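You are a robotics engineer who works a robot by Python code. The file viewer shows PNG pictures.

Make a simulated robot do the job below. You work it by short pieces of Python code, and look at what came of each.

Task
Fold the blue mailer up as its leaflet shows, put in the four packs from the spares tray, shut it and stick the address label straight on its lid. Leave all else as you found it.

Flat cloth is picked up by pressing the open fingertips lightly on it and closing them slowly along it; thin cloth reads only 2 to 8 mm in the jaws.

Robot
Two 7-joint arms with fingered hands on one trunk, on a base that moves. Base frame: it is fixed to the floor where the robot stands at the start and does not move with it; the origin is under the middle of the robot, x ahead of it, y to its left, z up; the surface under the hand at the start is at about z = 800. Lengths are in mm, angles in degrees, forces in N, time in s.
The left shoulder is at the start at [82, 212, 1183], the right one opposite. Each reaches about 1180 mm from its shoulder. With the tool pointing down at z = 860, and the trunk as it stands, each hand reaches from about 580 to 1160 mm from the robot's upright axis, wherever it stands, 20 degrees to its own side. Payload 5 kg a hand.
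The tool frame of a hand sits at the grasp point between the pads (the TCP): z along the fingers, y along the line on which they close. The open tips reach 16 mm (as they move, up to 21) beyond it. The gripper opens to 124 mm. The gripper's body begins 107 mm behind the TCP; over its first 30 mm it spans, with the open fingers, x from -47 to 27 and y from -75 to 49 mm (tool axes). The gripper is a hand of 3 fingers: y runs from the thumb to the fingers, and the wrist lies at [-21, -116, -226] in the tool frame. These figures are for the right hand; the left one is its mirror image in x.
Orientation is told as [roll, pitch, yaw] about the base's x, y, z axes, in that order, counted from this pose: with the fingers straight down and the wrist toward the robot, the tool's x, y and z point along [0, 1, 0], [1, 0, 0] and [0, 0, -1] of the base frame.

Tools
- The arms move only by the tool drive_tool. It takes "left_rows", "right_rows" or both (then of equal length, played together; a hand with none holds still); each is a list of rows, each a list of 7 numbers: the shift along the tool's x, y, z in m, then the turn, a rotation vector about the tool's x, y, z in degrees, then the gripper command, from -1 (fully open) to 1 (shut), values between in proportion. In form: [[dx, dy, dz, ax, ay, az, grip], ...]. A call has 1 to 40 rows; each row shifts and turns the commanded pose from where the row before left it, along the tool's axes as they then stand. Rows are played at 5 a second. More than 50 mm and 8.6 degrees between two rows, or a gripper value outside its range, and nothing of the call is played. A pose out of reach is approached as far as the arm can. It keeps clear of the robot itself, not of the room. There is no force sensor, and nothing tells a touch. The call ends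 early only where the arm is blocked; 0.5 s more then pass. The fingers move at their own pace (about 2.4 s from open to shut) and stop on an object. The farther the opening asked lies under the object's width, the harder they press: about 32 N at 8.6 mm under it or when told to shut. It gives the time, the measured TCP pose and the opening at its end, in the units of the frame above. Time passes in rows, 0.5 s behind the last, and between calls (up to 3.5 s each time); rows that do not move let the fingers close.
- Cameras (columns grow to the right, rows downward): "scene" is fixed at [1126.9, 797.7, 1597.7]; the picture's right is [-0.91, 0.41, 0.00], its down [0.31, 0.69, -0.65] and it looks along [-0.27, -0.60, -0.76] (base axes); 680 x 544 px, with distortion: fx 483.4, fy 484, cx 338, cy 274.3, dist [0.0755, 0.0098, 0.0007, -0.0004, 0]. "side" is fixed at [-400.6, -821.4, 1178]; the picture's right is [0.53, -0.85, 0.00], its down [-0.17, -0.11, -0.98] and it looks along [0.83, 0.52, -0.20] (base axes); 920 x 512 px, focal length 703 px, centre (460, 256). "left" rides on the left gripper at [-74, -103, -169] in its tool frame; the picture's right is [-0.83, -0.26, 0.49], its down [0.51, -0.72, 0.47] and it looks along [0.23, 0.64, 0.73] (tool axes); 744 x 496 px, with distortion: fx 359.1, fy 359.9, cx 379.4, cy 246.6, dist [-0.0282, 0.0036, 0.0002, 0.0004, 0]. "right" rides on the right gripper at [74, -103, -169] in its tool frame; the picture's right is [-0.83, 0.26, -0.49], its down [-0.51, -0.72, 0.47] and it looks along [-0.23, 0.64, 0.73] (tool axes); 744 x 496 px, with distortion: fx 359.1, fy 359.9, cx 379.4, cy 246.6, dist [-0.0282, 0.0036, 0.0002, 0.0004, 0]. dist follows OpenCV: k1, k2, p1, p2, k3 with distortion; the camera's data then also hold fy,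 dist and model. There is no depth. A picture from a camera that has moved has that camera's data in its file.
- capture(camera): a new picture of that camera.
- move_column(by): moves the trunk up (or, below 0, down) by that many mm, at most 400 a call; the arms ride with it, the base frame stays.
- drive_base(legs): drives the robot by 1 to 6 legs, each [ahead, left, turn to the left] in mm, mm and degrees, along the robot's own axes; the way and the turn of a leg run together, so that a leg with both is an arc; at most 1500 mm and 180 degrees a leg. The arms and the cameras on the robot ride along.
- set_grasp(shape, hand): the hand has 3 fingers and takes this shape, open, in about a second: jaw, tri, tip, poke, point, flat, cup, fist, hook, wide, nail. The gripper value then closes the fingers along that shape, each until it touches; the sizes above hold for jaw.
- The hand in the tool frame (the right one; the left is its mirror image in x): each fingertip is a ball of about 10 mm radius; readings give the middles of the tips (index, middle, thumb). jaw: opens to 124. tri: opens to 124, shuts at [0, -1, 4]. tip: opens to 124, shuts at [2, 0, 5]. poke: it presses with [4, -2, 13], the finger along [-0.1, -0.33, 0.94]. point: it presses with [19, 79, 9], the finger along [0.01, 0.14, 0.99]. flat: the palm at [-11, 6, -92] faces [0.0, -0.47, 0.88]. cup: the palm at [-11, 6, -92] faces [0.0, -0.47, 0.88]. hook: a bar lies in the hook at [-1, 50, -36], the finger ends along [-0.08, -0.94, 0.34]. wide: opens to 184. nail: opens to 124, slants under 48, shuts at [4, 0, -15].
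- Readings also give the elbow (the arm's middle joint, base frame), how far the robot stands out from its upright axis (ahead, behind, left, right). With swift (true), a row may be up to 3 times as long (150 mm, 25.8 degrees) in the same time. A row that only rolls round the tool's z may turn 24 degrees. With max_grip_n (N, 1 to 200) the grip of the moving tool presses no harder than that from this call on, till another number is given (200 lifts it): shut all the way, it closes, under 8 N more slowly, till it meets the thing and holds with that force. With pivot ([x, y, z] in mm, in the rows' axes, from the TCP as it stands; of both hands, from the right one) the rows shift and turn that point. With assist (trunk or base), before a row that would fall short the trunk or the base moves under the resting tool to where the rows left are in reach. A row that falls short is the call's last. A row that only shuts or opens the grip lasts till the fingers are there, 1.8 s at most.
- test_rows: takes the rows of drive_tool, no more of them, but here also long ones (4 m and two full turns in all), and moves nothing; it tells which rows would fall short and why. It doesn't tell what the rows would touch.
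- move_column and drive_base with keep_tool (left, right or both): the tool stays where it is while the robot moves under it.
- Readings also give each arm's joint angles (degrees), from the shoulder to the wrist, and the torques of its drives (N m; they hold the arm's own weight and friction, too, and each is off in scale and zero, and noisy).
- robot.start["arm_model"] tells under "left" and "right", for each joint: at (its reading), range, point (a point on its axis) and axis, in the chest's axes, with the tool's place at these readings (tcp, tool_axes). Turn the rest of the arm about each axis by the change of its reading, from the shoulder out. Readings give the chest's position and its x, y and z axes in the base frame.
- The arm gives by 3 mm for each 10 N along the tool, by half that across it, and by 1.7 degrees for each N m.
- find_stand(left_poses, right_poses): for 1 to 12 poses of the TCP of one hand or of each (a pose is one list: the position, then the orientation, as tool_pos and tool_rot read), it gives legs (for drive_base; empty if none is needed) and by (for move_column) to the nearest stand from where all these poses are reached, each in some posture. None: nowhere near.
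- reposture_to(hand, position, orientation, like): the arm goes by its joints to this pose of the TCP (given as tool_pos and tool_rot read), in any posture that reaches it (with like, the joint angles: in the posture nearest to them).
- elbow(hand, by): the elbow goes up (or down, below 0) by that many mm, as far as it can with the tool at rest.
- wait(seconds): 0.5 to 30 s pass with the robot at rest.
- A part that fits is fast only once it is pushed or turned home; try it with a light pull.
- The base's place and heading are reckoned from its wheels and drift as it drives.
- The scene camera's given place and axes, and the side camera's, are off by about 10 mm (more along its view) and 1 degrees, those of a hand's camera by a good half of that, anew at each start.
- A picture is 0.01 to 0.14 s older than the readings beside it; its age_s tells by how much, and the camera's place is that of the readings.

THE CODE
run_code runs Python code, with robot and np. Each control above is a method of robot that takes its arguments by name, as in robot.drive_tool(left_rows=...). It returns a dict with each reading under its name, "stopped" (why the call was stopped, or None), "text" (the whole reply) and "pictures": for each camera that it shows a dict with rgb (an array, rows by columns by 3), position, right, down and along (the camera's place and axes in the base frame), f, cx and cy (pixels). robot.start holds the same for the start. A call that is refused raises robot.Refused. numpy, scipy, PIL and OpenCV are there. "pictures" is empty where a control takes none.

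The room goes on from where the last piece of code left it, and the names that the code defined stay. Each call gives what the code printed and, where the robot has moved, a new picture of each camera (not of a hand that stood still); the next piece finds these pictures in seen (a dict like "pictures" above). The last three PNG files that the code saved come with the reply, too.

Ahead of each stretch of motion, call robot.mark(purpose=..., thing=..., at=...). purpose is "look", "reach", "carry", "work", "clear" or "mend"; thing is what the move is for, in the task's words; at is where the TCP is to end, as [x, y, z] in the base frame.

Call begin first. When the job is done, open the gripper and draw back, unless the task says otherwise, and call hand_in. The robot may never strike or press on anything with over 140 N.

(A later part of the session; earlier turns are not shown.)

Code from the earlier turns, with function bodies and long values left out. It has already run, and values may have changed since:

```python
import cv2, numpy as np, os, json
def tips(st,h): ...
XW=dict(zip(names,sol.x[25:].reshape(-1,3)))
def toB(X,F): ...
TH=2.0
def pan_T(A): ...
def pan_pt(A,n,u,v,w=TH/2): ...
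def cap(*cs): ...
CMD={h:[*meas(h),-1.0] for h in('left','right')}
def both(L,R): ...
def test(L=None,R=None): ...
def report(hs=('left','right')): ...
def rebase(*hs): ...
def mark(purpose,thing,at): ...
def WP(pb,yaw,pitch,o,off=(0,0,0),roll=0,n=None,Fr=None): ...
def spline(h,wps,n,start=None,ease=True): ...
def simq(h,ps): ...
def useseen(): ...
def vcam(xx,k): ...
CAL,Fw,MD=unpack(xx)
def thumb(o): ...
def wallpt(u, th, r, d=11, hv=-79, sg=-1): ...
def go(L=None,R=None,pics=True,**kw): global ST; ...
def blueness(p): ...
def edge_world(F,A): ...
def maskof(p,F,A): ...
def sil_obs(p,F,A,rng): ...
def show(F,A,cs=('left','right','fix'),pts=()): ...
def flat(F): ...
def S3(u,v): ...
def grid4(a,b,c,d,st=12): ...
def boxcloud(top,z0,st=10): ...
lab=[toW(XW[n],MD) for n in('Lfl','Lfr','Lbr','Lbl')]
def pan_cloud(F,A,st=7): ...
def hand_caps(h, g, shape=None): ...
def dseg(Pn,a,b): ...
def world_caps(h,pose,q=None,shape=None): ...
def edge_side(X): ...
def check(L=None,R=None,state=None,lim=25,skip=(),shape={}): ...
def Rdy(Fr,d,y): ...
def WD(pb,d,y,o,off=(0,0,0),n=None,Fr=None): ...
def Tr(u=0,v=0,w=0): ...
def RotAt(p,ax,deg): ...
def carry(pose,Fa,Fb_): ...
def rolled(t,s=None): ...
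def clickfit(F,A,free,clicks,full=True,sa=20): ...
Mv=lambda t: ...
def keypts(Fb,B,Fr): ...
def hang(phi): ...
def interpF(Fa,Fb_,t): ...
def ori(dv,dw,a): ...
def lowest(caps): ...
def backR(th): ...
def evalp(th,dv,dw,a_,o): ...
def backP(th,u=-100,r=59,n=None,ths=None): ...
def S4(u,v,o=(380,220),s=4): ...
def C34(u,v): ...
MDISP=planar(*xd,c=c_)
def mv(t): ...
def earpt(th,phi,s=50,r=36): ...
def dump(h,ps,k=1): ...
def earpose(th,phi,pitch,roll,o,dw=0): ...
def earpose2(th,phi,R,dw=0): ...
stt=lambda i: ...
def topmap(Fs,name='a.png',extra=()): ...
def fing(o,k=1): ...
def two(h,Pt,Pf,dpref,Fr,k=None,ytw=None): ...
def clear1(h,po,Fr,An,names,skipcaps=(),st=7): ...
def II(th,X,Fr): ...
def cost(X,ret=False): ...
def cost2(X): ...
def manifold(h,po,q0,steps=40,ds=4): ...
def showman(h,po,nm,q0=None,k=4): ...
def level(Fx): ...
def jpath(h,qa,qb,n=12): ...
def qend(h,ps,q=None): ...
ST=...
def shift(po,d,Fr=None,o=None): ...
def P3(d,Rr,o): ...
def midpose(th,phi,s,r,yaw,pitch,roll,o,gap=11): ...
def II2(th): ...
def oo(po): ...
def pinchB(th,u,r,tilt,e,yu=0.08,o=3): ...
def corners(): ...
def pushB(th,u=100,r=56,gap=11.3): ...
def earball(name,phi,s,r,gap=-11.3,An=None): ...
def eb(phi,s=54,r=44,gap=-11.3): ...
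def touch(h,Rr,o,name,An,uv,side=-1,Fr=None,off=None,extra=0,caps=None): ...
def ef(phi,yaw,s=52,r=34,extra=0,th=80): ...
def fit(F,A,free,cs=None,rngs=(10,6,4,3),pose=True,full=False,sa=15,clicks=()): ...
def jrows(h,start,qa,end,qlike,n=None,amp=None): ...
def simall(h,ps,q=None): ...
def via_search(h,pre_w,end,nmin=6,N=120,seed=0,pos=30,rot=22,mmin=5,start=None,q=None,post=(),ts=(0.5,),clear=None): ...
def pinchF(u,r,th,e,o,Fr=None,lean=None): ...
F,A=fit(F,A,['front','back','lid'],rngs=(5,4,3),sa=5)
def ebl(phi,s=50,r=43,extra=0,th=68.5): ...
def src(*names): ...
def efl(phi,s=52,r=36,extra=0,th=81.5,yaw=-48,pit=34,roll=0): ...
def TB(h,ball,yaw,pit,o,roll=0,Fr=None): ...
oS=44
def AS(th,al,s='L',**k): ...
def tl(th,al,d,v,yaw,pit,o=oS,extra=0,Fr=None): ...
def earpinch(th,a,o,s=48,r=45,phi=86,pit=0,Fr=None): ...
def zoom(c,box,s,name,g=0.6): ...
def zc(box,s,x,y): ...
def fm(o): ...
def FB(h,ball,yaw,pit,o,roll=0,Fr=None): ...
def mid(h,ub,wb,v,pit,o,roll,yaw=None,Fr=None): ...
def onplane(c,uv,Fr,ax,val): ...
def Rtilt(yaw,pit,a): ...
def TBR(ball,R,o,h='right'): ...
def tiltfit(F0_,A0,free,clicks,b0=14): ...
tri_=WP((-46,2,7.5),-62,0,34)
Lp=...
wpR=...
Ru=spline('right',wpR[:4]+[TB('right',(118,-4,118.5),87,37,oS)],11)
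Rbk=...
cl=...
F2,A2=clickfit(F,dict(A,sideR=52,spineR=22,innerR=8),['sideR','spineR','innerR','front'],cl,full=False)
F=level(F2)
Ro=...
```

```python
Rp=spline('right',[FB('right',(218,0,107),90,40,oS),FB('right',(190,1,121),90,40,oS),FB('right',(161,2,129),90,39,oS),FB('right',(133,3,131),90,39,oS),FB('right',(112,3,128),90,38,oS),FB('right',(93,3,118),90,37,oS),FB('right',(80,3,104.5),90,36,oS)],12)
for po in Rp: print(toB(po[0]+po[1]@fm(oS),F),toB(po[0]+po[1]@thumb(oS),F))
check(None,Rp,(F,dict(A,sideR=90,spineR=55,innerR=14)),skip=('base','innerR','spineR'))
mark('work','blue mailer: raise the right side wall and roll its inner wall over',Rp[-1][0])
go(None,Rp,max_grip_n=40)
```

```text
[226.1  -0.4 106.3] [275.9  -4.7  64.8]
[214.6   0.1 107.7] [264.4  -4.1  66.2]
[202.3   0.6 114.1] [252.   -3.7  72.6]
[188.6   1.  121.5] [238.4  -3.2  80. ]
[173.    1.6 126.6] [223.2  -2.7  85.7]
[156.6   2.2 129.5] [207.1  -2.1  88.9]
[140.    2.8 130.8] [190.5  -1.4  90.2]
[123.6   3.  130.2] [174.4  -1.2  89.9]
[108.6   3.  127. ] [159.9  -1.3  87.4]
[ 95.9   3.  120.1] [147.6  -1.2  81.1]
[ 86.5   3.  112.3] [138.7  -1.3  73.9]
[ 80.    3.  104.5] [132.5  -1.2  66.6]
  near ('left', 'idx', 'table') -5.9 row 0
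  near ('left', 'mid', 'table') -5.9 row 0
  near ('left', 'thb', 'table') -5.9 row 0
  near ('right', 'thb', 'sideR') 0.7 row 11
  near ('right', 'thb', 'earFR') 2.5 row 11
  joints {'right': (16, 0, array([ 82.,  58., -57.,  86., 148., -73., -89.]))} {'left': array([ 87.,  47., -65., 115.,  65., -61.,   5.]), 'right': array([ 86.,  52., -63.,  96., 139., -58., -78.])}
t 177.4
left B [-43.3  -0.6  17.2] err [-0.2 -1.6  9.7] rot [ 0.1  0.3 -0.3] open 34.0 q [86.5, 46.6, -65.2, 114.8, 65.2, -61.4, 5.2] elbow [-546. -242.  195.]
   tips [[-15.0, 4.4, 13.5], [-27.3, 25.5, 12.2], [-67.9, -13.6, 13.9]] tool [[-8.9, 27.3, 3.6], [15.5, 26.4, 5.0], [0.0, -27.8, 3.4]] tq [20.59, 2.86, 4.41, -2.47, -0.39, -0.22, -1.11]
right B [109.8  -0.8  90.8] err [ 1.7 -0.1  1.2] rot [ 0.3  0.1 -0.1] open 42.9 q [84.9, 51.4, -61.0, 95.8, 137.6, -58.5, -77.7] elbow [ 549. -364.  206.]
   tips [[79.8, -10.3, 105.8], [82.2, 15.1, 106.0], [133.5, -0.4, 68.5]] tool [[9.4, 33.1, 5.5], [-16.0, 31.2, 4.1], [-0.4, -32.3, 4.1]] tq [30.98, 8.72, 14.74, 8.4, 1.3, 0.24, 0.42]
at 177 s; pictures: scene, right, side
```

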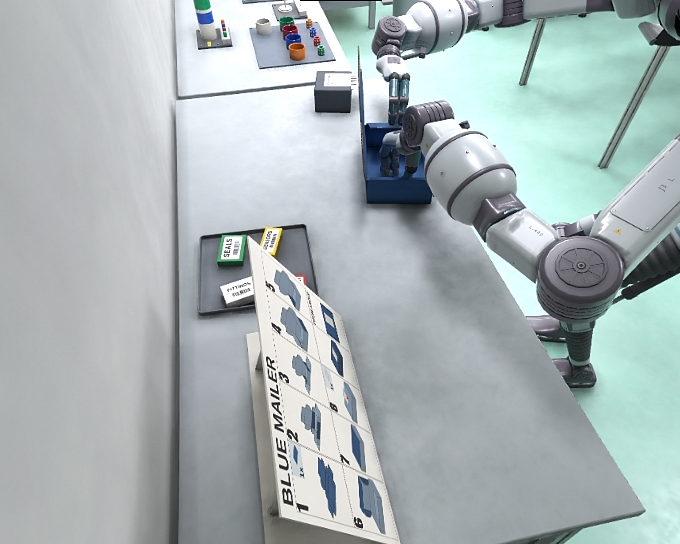

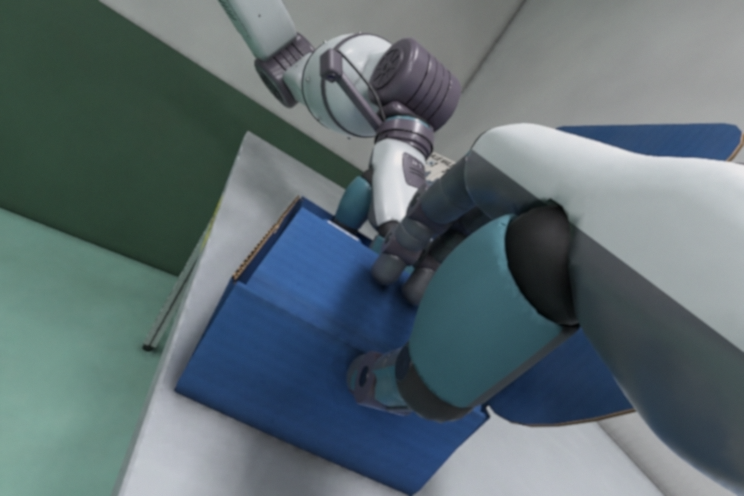

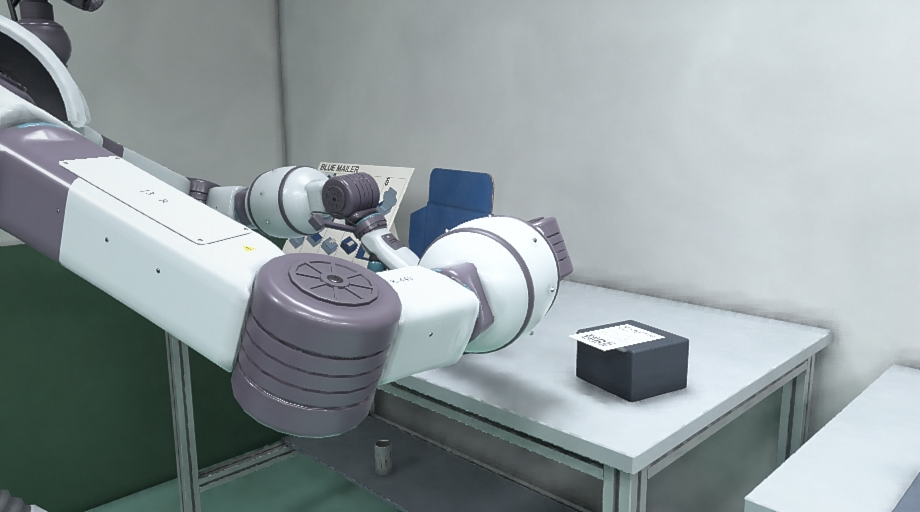

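```python
useseen();cap('left')
cl=[('right','innerR',273.5,-72.5,np.array([302,203.])),('right','sideR',196,-79,np.array([232,282.])),('right','sideR',123,-79.5,np.array([175,389.])),('right','sideR',123,79.5,np.array([413,494.])),('right','sideR',196,79,np.array([488,419.])),('right','front',-119,-151,np.array([299,196.]))]
F2,A2=clickfit(F,dict(A,sideR=89,spineR=55,innerR=14),['sideR','spineR','innerR'],cl,full=False,sa=10)
show(F2,A2,cs=('right',));zoom('left',(230,0,530,200),4,'b',0.5)
Ti=np.linalg.inv(F2@pan_T(A2)['innerR'])
print([np.round((Ti@np.r_[t,1])[:3]-[202.5,0,0],1) for t in tips(ST,'right')],toB(tips(ST,'right'),F2))
for pe in(-18,-12):
  for rl in(-7,-12):
    RR=[TB('right',(134,0,66-3*t),90,36+(pe-36)*t,oS,roll=rl*t,Fr=F2) for t in np.arange(1,9)/8]
    print(pe,rl,toB(RR[-1][0]+RR[-1][1]@fm(oS),F2),toB(RR[-1][0]+RR[-1][1]@np.array([-21,-116,-226]),F2))
    check(None,RR,(F2,A2),skip=('base','innerR','spineR','sideR','earBR','earFR'),lim=45)
```

```text
click [-0.6 -0.8  0.   0.  -0.  -0.1] {'sideR': np.float64(87.2), 'spineR': np.float64(52.8), 'innerR': np.float64(12.0)} [1.8 4.6 1.9 3.6 6.4 1.9]
[array([48.7, -9.4, -4.1]), array([46.6, 16. , -5.3]), array([-16.3,   0.6,   3.9])] [[ 80.4  -9.4 105.8]
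 [ 82.8  16.  106. ]
 [134.1   0.6  68.5]]
-18 -7 [72.4  6.7 43.5] [141.5  -8.5 308.4]
  near ('left', 'idx', 'table') -5.9 row 0
  near ('left', 'mid', 'table') -5.9 row 0
  near ('left', 'thb', 'table') -5.9 row 0
  near ('L-R', 'idx', 'mid') 10.6 row 7
  near ('L-R', 'palm', 'mid') 13.0 row 7
  near ('L-R', 'idx', 'idx') 19.1 row 7
  near ('L-R', 'palm', 'idx') 19.3 row 7
  near ('L-R', 'mid', 'mid') 27.8 row 7
  near ('L-R', 'idx', 'palm') 27.1 row 7
  near ('L-R', 'palm', 'palm') 22.1 row 7
  near ('L-R', 'mid', 'idx') 42.2 row 7
  near ('L-R', 'mid', 'palm') 41.3 row 7
  joints {'right': (33, 0, array([ 89.,  52., -65.,  98., 131., -57., -72.]))} {'left': array([ 86.,  47., -65., 115.,  65., -61.,   5.]), 'right': array([111.,  43., -87., 108.,  86., -69., -32.])}
-18 -12 [72.4  8.4 44.1] [141.5 -29.8 306.7]
  near ('left', 'idx', 'table') -5.9 row 0
  near ('left', 'mid', 'table') -5.9 row 0
  near ('left', 'thb', 'table') -5.9 row 0
  near ('L-R', 'idx', 'mid') 10.8 row 7
  near ('L-R', 'palm', 'mid') 13.4 row 7
  near ('L-R', 'idx', 'idx') 19.9 row 7
  near ('L-R', 'palm', 'idx') 21.6 row 7
  near ('L-R', 'mid', 'mid') 28.6 row 7
  near ('L-R', 'idx', 'palm') 28.7 row 7
  near ('L-R', 'palm', 'palm') 23.2 row 7
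  near ('L-R', 'mid', 'idx') 43.2 row 7
  near ('L-R', 'mid', 'palm') 44.8 row 7
  joints {'right': (33, 0, array([ 89.,  52., -65.,  98., 131., -57., -73.]))} {'left': array([ 86.,  47., -65., 115.,  65., -61.,   5.]), 'right': array([111.,  44., -87., 111.,  81., -67., -30.])}
-12 -7 [70.7  5.9 50. ] [167.   -8.2 306.3]
  near ('left', 'idx', 'table') -5.9 row 0
  near ('left', 'mid', 'table') -5.9 row 0
  near ('left', 'thb', 'table') -5.9 row 0
  near ('L-R', 'idx', 'mid') 14.2 row 7
  near ('L-R', 'idx', 'idx') 22.4 row 7
  near ('L-R', 'palm', 'idx') 24.7 row 7
  near ('L-R', 'palm', 'mid') 19.0 row 7
  near ('L-R', 'mid', 'mid') 31.2 row 7
  near ('L-R', 'idx', 'palm') 40.5 row 7
  near ('L-R', 'palm', 'palm') 35.3 row 7
  joints {'right': (32, 0, array([ 88.,  52., -64.,  98., 132., -58., -73.]))} {'left': array([ 86.,  47., -65., 115.,  65., -61.,   5.]), 'right': array([109.,  45., -84., 108.,  90., -65., -36.])}
-12 -12 [70.7  7.  50.5] [167.  -29.4 304.6]
  near ('left', 'idx', 'table') -5.9 row 0
  near ('left', 'mid', 'table') -5.9 row 0
  near ('left', 'thb', 'table') -5.9 row 0
  near ('L-R', 'idx', 'mid') 14.5 row 7
  near ('L-R', 'idx', 'idx') 23.6 row 7
  near ('L-R', 'palm', 'idx') 26.6 row 7
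  near ('L-R', 'palm', 'mid') 19.2 row 7
  near ('L-R', 'mid', 'mid') 32.4 row 7
  near ('L-R', 'idx', 'palm') 42.0 row 7
  near ('L-R', 'palm', 'palm') 36.5 row 7
  joints {'right': (32, 0, array([ 88.,  52., -64.,  98., 132., -57., -73.]))} {'left': array([ 86.,  47., -65., 115.,  65., -61.,   5.]), 'right': array([109.,  47., -84., 111.,  85., -63., -34.])}
at 177 s; pictures: a.png, b.png
```

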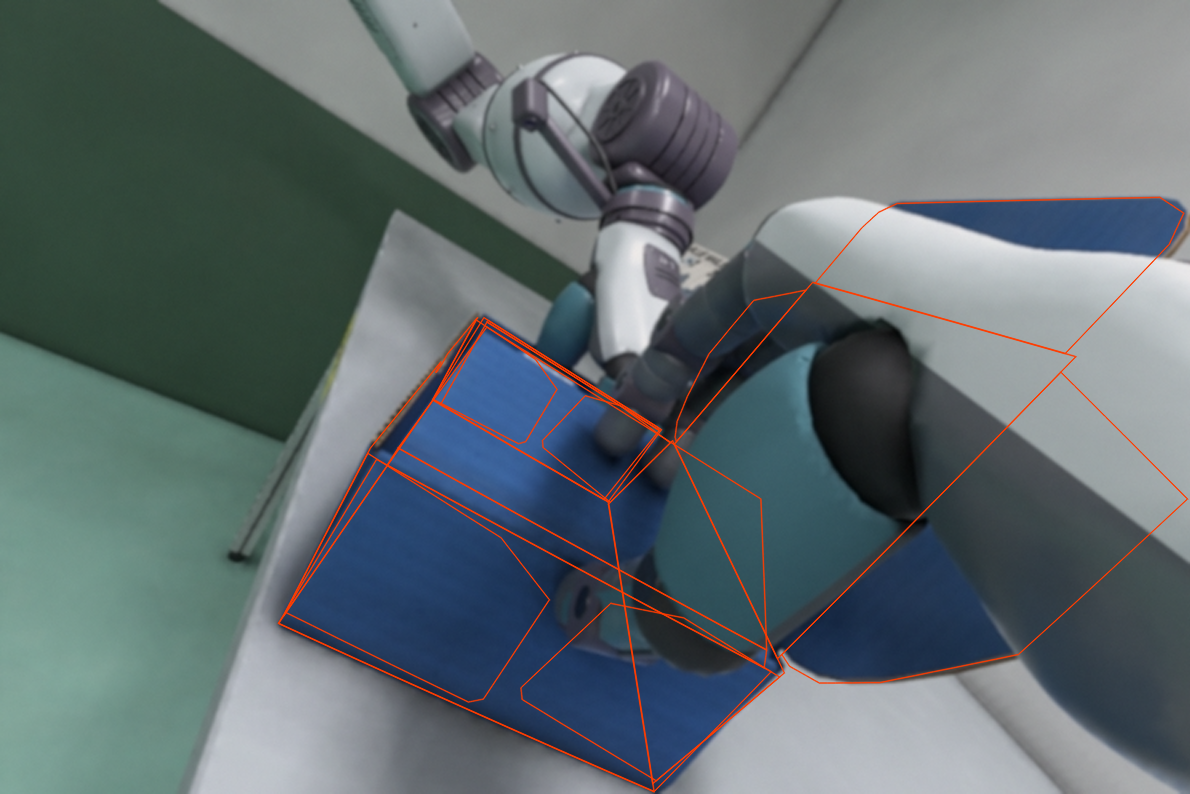

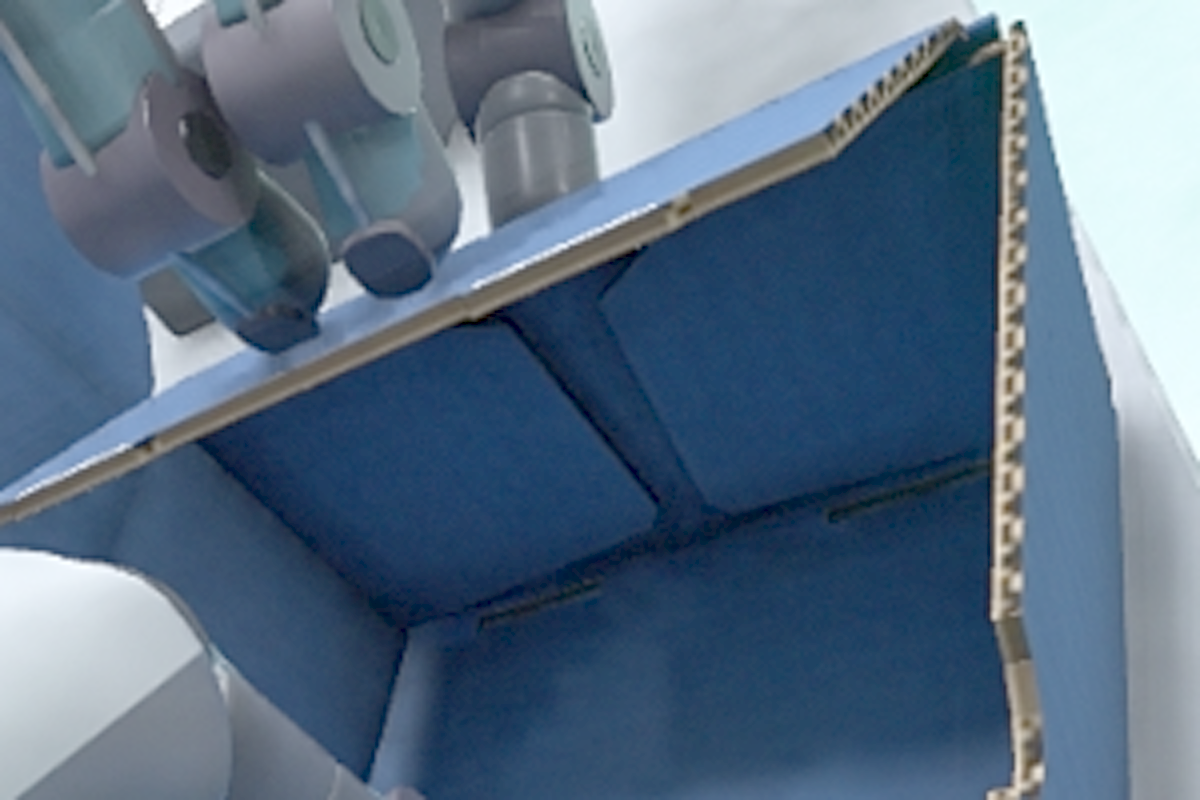

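```python
F=level(F2);A.update(sideR=88,spineR=53,innerR=12)
RR=[TB('right',(134.5,0,66.5-3.5*t),90,36-52*t,oS,roll=-7*t) for t in np.arange(1,9)/8]
ks=[(55,-19,36),(48,-20,28),(43,-17,21)]
RC=[mid('right',134.8,h_,0,p_,o_,-7) for h_,p_,o_ in ks]
for po,k in zip(RC,ks): print(toB(po[0]+po[1]@fm(k[2]),F),toB(po[0]+po[1]@[0,0,4],F))
RC+=[(RC[-1][0],RC[-1][1],1.)]
mark('work','blue mailer: roll the right inner wall down and press it home',RC[-1][0])
go(None,RR+RC)
```

```text
[81.2  6.5 37. ] [107.    1.6  45.9]
[89.   6.3 31.8] [110.9   1.5  39.8]
[94.9  5.7 31.2] [113.9   1.2  37. ]
t 181.0
left B [-42.5   0.3  17.2] err [ 0.  -1.4  9.7] rot [ 0.4  0.1 -0.3] open 34.0 q [86.4, 46.6, -65.2, 115.0, 64.9, -61.1, 5.2] elbow [-543. -244.  192.]
   tips [[-14.2, 5.3, 13.6], [-26.5, 26.5, 12.4], [-67.2, -13.1, 14.9]] tool [[-8.9, 27.3, 3.6], [15.5, 26.4, 5.0], [-0.3, -28.1, 2.2]] tq [19.22, 4.68, 4.29, -2.5, -0.39, -0.63, -1.14]
right B [113.9   1.6  41.5] err [1.2 0.8 0.7] rot [-0.1 -0.2 -0.5] open 29.3 q [110.3, 44.1, -87.4, 107.3, 86.1, -67.3, -33.7] elbow [ 512. -269.  314.]
   tips [[94.8, -6.1, 30.9], [94.9, 18.6, 33.2], [137.4, -0.2, 46.8]] tool [[9.0, 21.0, 3.5], [-15.8, 21.3, 4.1], [0.9, -24.1, 1.8]] tq [36.61, 3.32, 18.36, 2.44, 0.28, 0.52, 0.2]
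at 181 s; pictures: scene, right, side
```

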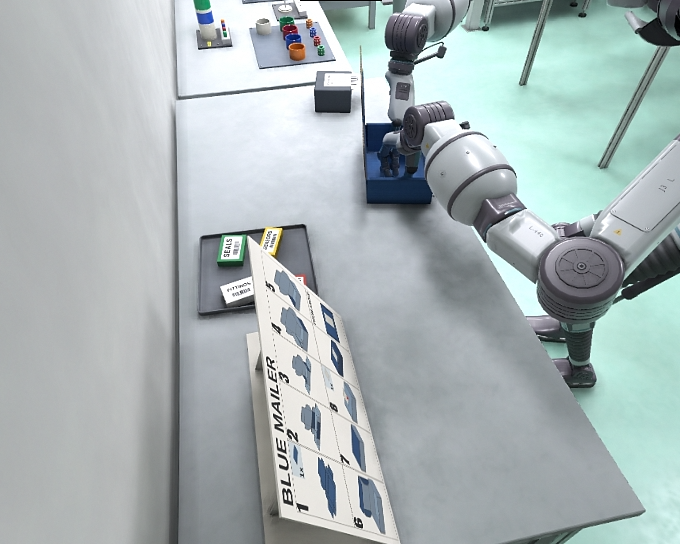

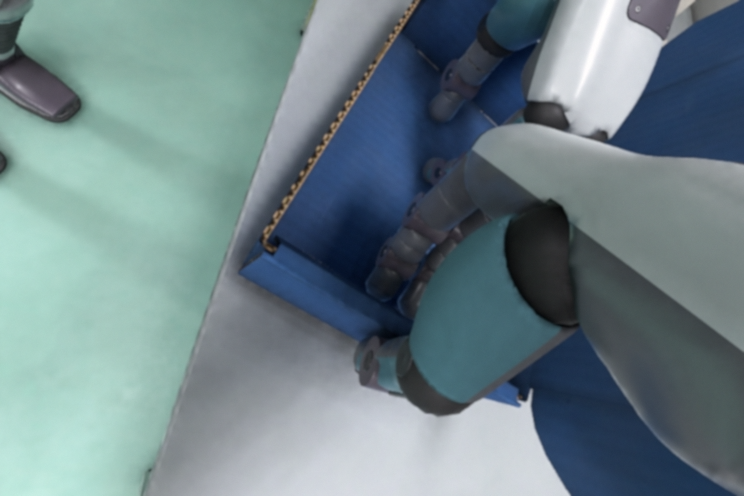

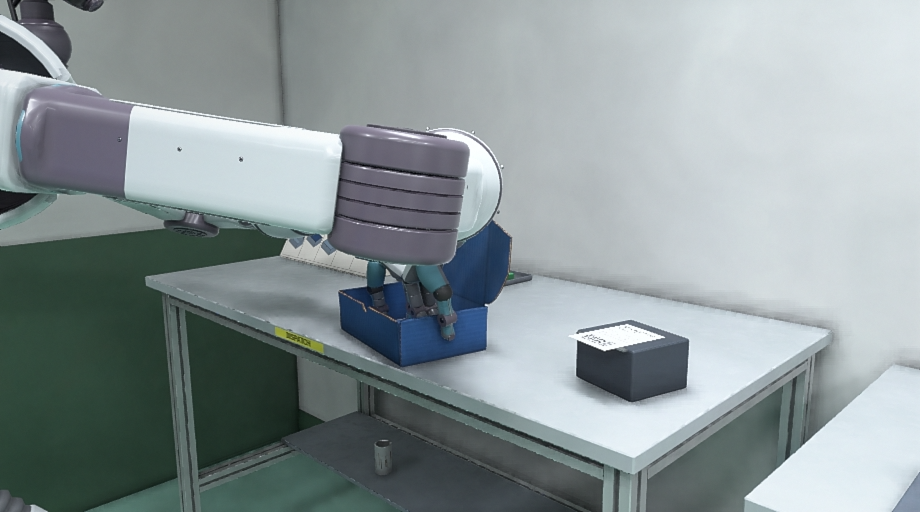

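```python
cur=tuple(CMD['right']);c0=toB(cur[0]+cur[1]@np.array([0,0,4.]),F)
RK=[]
for t in(0.25,0.5,0.75,1):
    p,R,g=WP(c0+np.array([4.5*t*t,0,1.8*t]),90,-17+21*t,0,off=(0,0,4),roll=-7);RK.append((p,R,1.))
mark('work','blue mailer: press the right inner wall home',RK[-1][0])
go(None,RK)
```

```text
t 182.7
left B [-43.1   0.3  17.4] err [-0.5 -1.4  9.9] rot [ 0.4  0.2 -0.2] open 33.3 q [86.5, 46.7, -65.1, 115.1, 65.0, -61.2, 5.2] elbow [-547. -238.  193.]
   tips [[-14.8, 5.3, 13.7], [-27.1, 26.4, 12.5], [-66.8, -12.4, 14.5]] tool [[-8.9, 27.3, 3.6], [15.5, 26.4, 5.0], [0.0, -26.9, 2.9]] tq [19.77, 2.96, 3.94, -2.51, 0.02, -0.43, -1.04]
right B [118.2   2.6  44.9] err [-0.5  1.8  2.1] rot [ 0.4 -0.2 -0.2] open 17.1 q [102.0, 51.5, -79.6, 105.4, 103.7, -55.2, -53.1] elbow [ 553. -326.  280.]
   tips [[102.1, -5.6, 40.0], [102.0, 19.9, 42.9], [135.2, 2.0, 41.1]] tool [[8.8, 15.8, 4.9], [-16.9, 15.9, 5.3], [1.0, -17.2, 2.6]] tq [32.83, 5.36, 17.4, 2.85, 0.37, 0.95, 0.15]
at 183 s; pictures: scene, right, side
```

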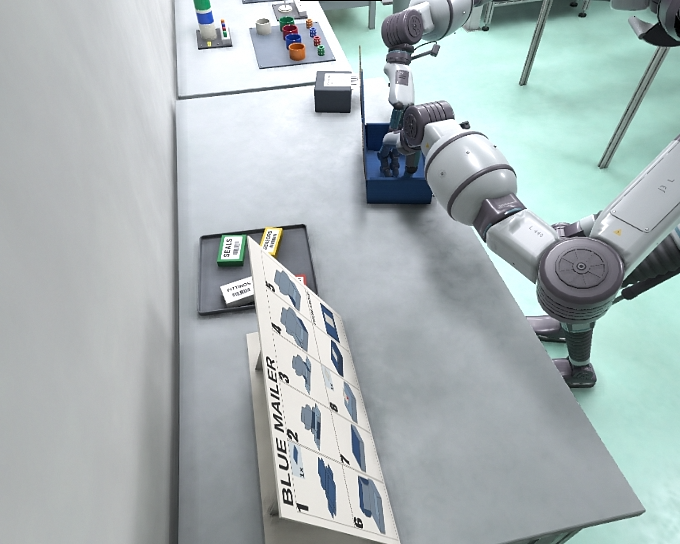

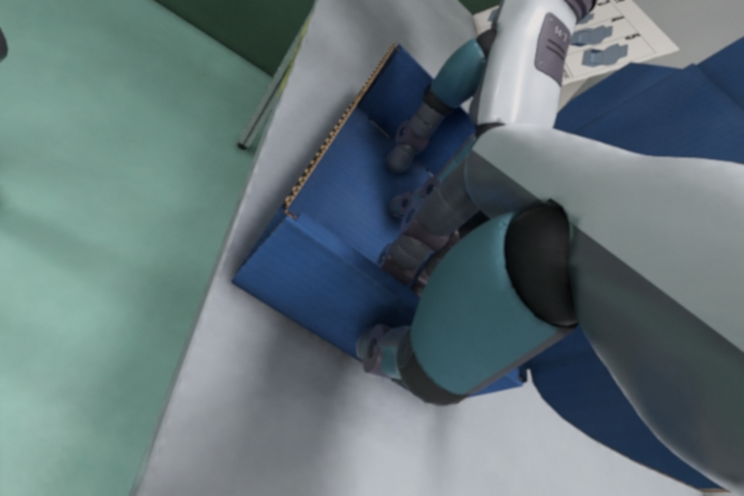

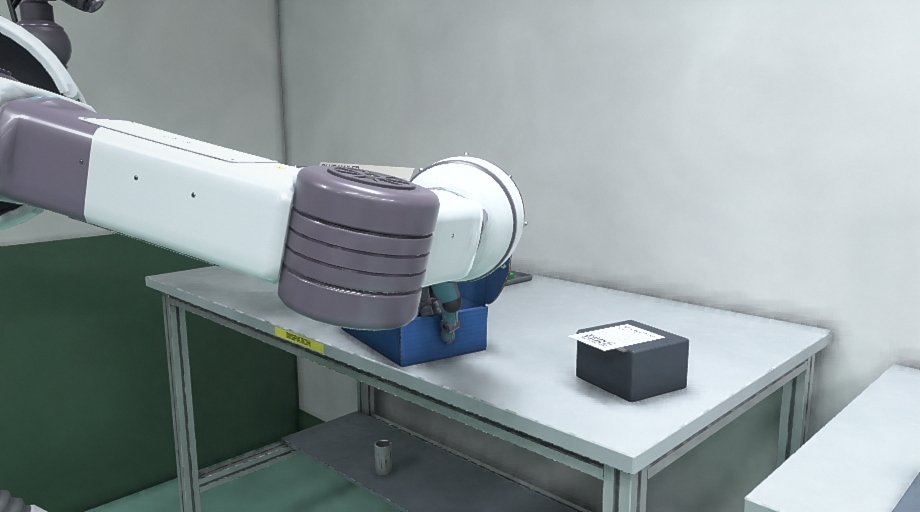

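```python
useseen();cap('left');zoom('left',(280,0,530,190),5,'a',0.5);zoom('right',(220,160,440,360),5,'b',0.6)
```

```text
at 184 s; pictures: a.png, b.png
```

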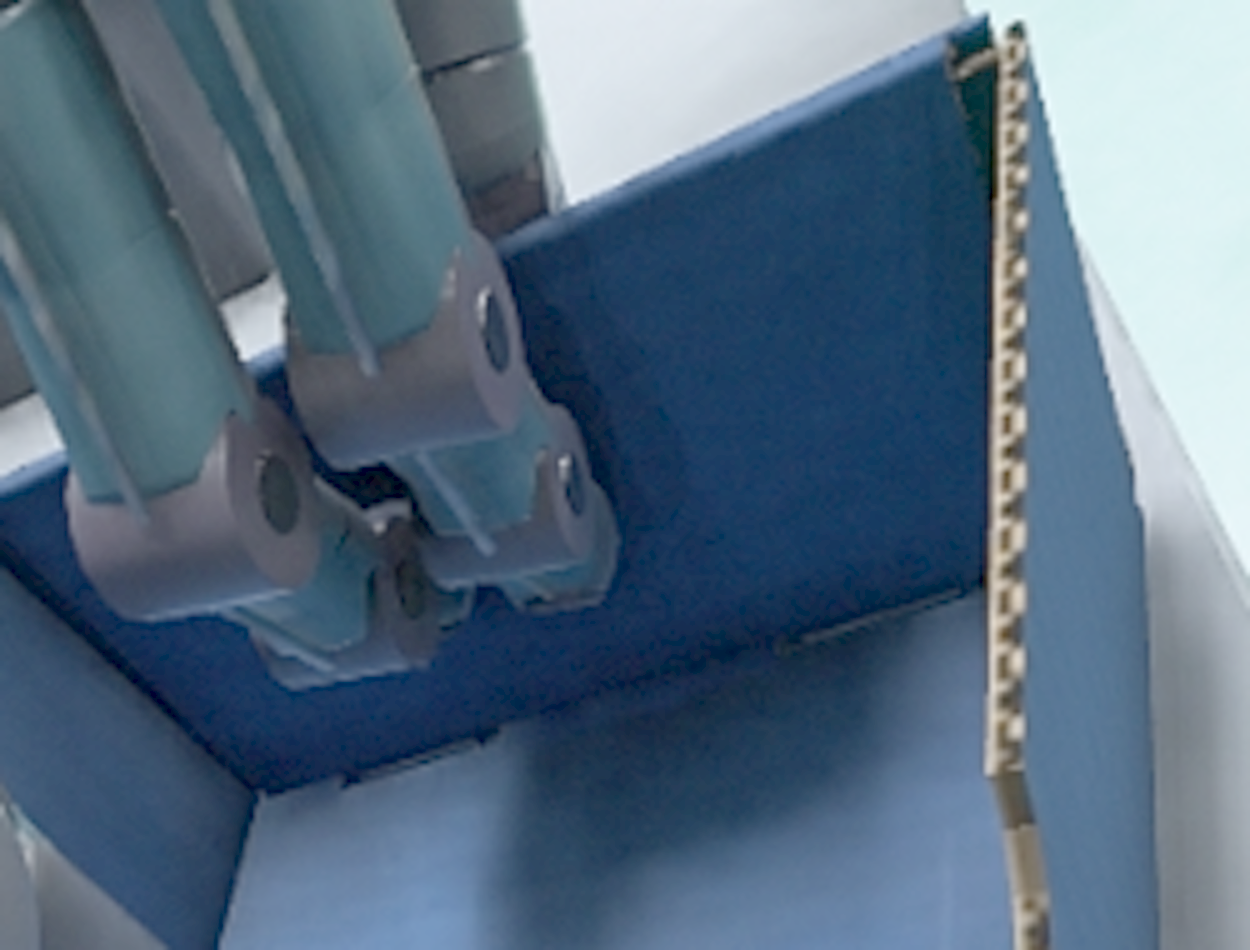

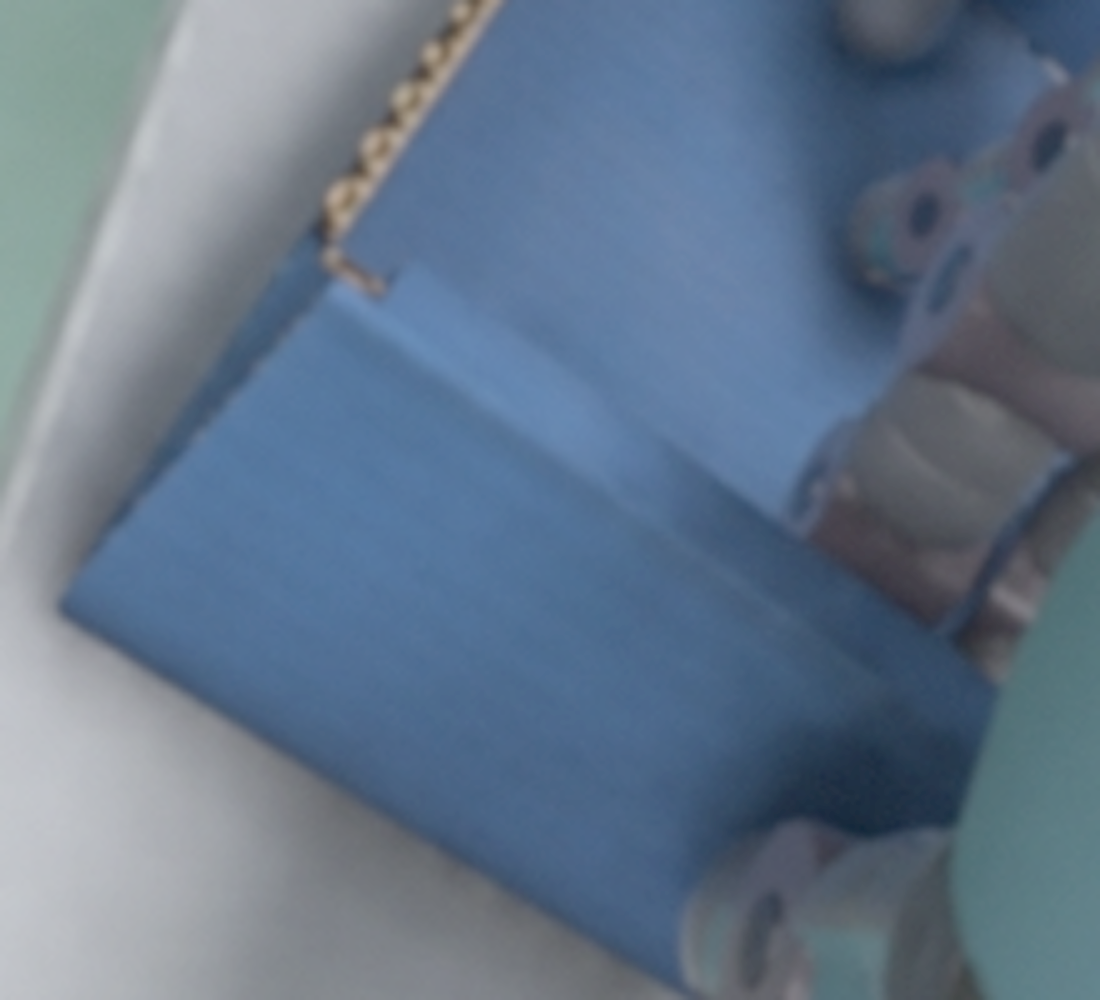

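```python
ST=robot.wait(seconds=0.5);report(('right',));cap('left','right');zoom('left',(280,0,530,190),5,'a',0.5)
```

```text
right B [120.    1.8  43.4] err [1.4 1.1 0.6] rot [ 0.3 -0.2 -0.2] open 11.2 q [101.9, 51.6, -79.6, 105.4, 103.7, -55.2, -53.2] elbow [ 558. -328.  281.]
   tips [[110.0, -6.6, 39.4], [108.6, 17.9, 43.5], [132.3, 1.7, 41.1]] tool [[8.9, 9.8, 3.6], [-15.9, 11.3, 2.7], [0.4, -12.4, 1.4]] tq [32.15, 3.0, 17.5, 5.17, 1.34, 1.62, 0.28]
at 184 s; pictures: scene, right, side, a.png
```

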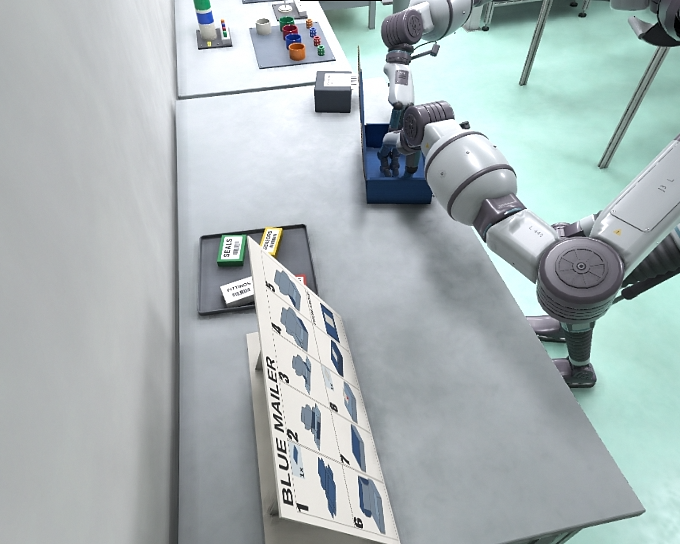

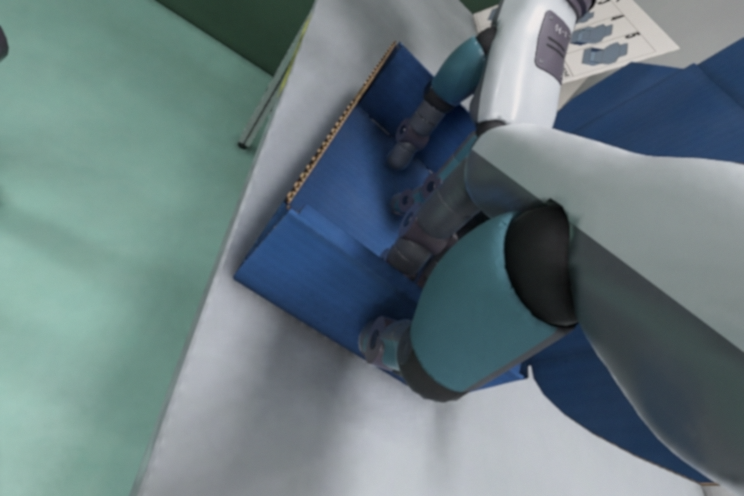

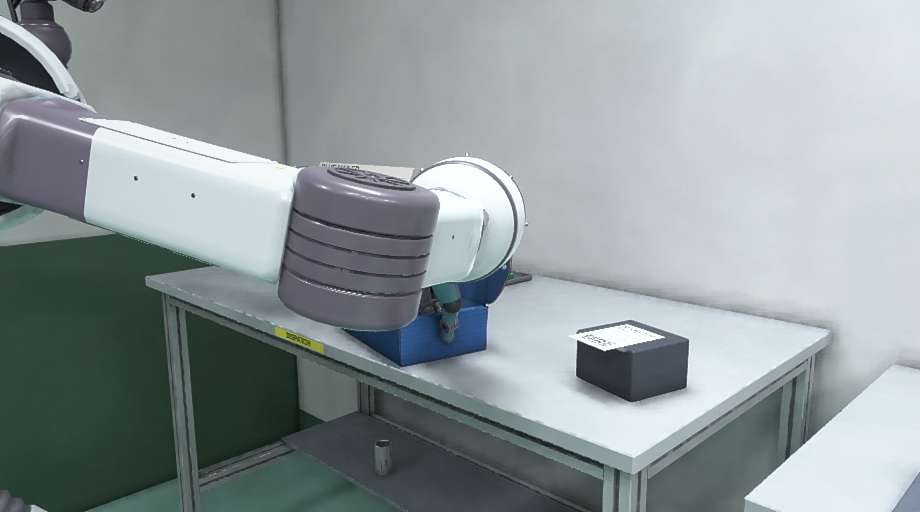

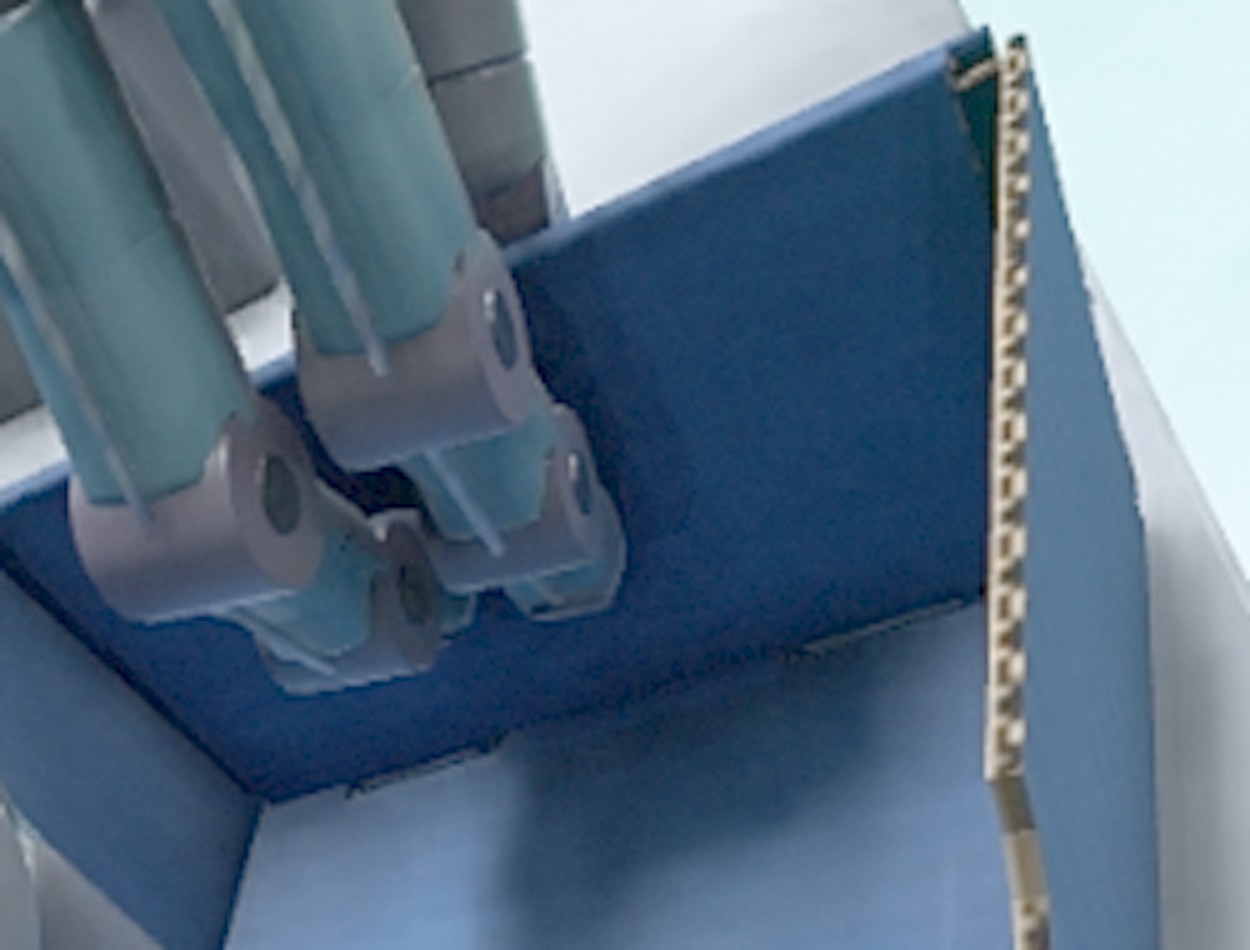

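```python
useseen()
A.update(sideR=90,spineR=90,innerR=90,earBR=90,earFR=90)
F2,A2=fit(F,A,['back','lid','front','wingL','wingR','tuck'],full=False);F=level(F2);A=A2;corners()
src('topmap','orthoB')
print(XW if not isinstance(XW,dict) else {k:np.round(v,1).tolist() for k,v in XW.items()});print(MD);print(np.round(lab,1),MDISP)
zoom('scene',(190,215,330,325),9,'a',0.9);zoom('scene',(330,30,400,190),7,'b',0.7)
```

```text
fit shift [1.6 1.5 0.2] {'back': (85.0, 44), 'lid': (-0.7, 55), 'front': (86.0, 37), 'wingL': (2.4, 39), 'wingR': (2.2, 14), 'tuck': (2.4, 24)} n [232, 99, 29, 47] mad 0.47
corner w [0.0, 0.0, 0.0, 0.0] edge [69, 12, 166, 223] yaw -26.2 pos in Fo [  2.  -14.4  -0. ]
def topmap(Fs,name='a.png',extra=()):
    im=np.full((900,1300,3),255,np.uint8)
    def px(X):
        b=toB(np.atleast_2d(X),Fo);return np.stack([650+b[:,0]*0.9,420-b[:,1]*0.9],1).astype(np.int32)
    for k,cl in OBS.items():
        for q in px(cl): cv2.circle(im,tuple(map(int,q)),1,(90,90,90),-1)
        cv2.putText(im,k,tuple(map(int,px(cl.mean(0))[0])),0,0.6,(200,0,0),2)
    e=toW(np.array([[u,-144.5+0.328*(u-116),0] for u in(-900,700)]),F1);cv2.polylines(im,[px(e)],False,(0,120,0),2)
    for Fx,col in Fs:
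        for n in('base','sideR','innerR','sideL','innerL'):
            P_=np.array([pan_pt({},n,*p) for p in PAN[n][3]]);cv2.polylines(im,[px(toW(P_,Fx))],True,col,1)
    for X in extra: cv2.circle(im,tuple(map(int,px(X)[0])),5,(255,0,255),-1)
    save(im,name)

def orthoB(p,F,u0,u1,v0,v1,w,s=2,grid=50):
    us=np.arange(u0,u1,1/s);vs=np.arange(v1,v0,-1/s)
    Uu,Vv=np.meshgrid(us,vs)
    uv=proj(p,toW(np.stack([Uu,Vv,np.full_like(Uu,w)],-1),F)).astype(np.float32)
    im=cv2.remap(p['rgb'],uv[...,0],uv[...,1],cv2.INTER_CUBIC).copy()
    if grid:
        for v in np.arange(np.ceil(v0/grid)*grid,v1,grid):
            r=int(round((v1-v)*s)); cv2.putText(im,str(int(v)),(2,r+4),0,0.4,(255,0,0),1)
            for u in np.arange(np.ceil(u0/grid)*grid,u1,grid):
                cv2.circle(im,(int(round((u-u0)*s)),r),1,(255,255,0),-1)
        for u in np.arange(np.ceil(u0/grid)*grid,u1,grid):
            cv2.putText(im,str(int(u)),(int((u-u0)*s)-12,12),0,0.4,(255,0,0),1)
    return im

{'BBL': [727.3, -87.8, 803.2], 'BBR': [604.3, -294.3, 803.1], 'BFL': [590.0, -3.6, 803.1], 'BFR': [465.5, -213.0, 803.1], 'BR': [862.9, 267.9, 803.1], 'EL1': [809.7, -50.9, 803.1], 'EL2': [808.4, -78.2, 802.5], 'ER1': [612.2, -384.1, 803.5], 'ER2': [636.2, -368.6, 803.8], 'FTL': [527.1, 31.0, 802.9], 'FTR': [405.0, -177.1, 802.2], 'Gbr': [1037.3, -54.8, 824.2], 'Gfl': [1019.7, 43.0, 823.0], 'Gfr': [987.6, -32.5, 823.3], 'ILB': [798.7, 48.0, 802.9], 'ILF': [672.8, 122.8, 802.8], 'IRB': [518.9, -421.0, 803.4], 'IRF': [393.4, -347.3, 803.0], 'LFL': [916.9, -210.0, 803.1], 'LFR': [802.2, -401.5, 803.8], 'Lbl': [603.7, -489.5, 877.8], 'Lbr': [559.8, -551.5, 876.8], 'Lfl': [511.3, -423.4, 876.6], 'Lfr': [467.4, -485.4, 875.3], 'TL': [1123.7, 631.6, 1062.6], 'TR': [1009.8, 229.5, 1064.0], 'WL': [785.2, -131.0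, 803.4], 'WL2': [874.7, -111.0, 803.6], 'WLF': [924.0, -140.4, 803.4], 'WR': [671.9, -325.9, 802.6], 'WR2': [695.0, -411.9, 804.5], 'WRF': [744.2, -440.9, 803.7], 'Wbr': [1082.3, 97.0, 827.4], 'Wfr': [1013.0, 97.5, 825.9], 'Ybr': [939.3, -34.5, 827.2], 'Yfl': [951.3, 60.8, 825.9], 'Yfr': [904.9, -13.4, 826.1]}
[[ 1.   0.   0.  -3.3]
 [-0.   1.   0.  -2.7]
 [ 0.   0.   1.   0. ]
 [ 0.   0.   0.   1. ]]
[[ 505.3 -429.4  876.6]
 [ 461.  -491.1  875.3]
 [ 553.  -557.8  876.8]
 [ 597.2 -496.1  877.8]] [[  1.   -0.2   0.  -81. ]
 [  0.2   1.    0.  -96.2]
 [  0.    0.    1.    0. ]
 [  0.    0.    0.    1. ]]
at 184 s; pictures: a.png, b.png
```

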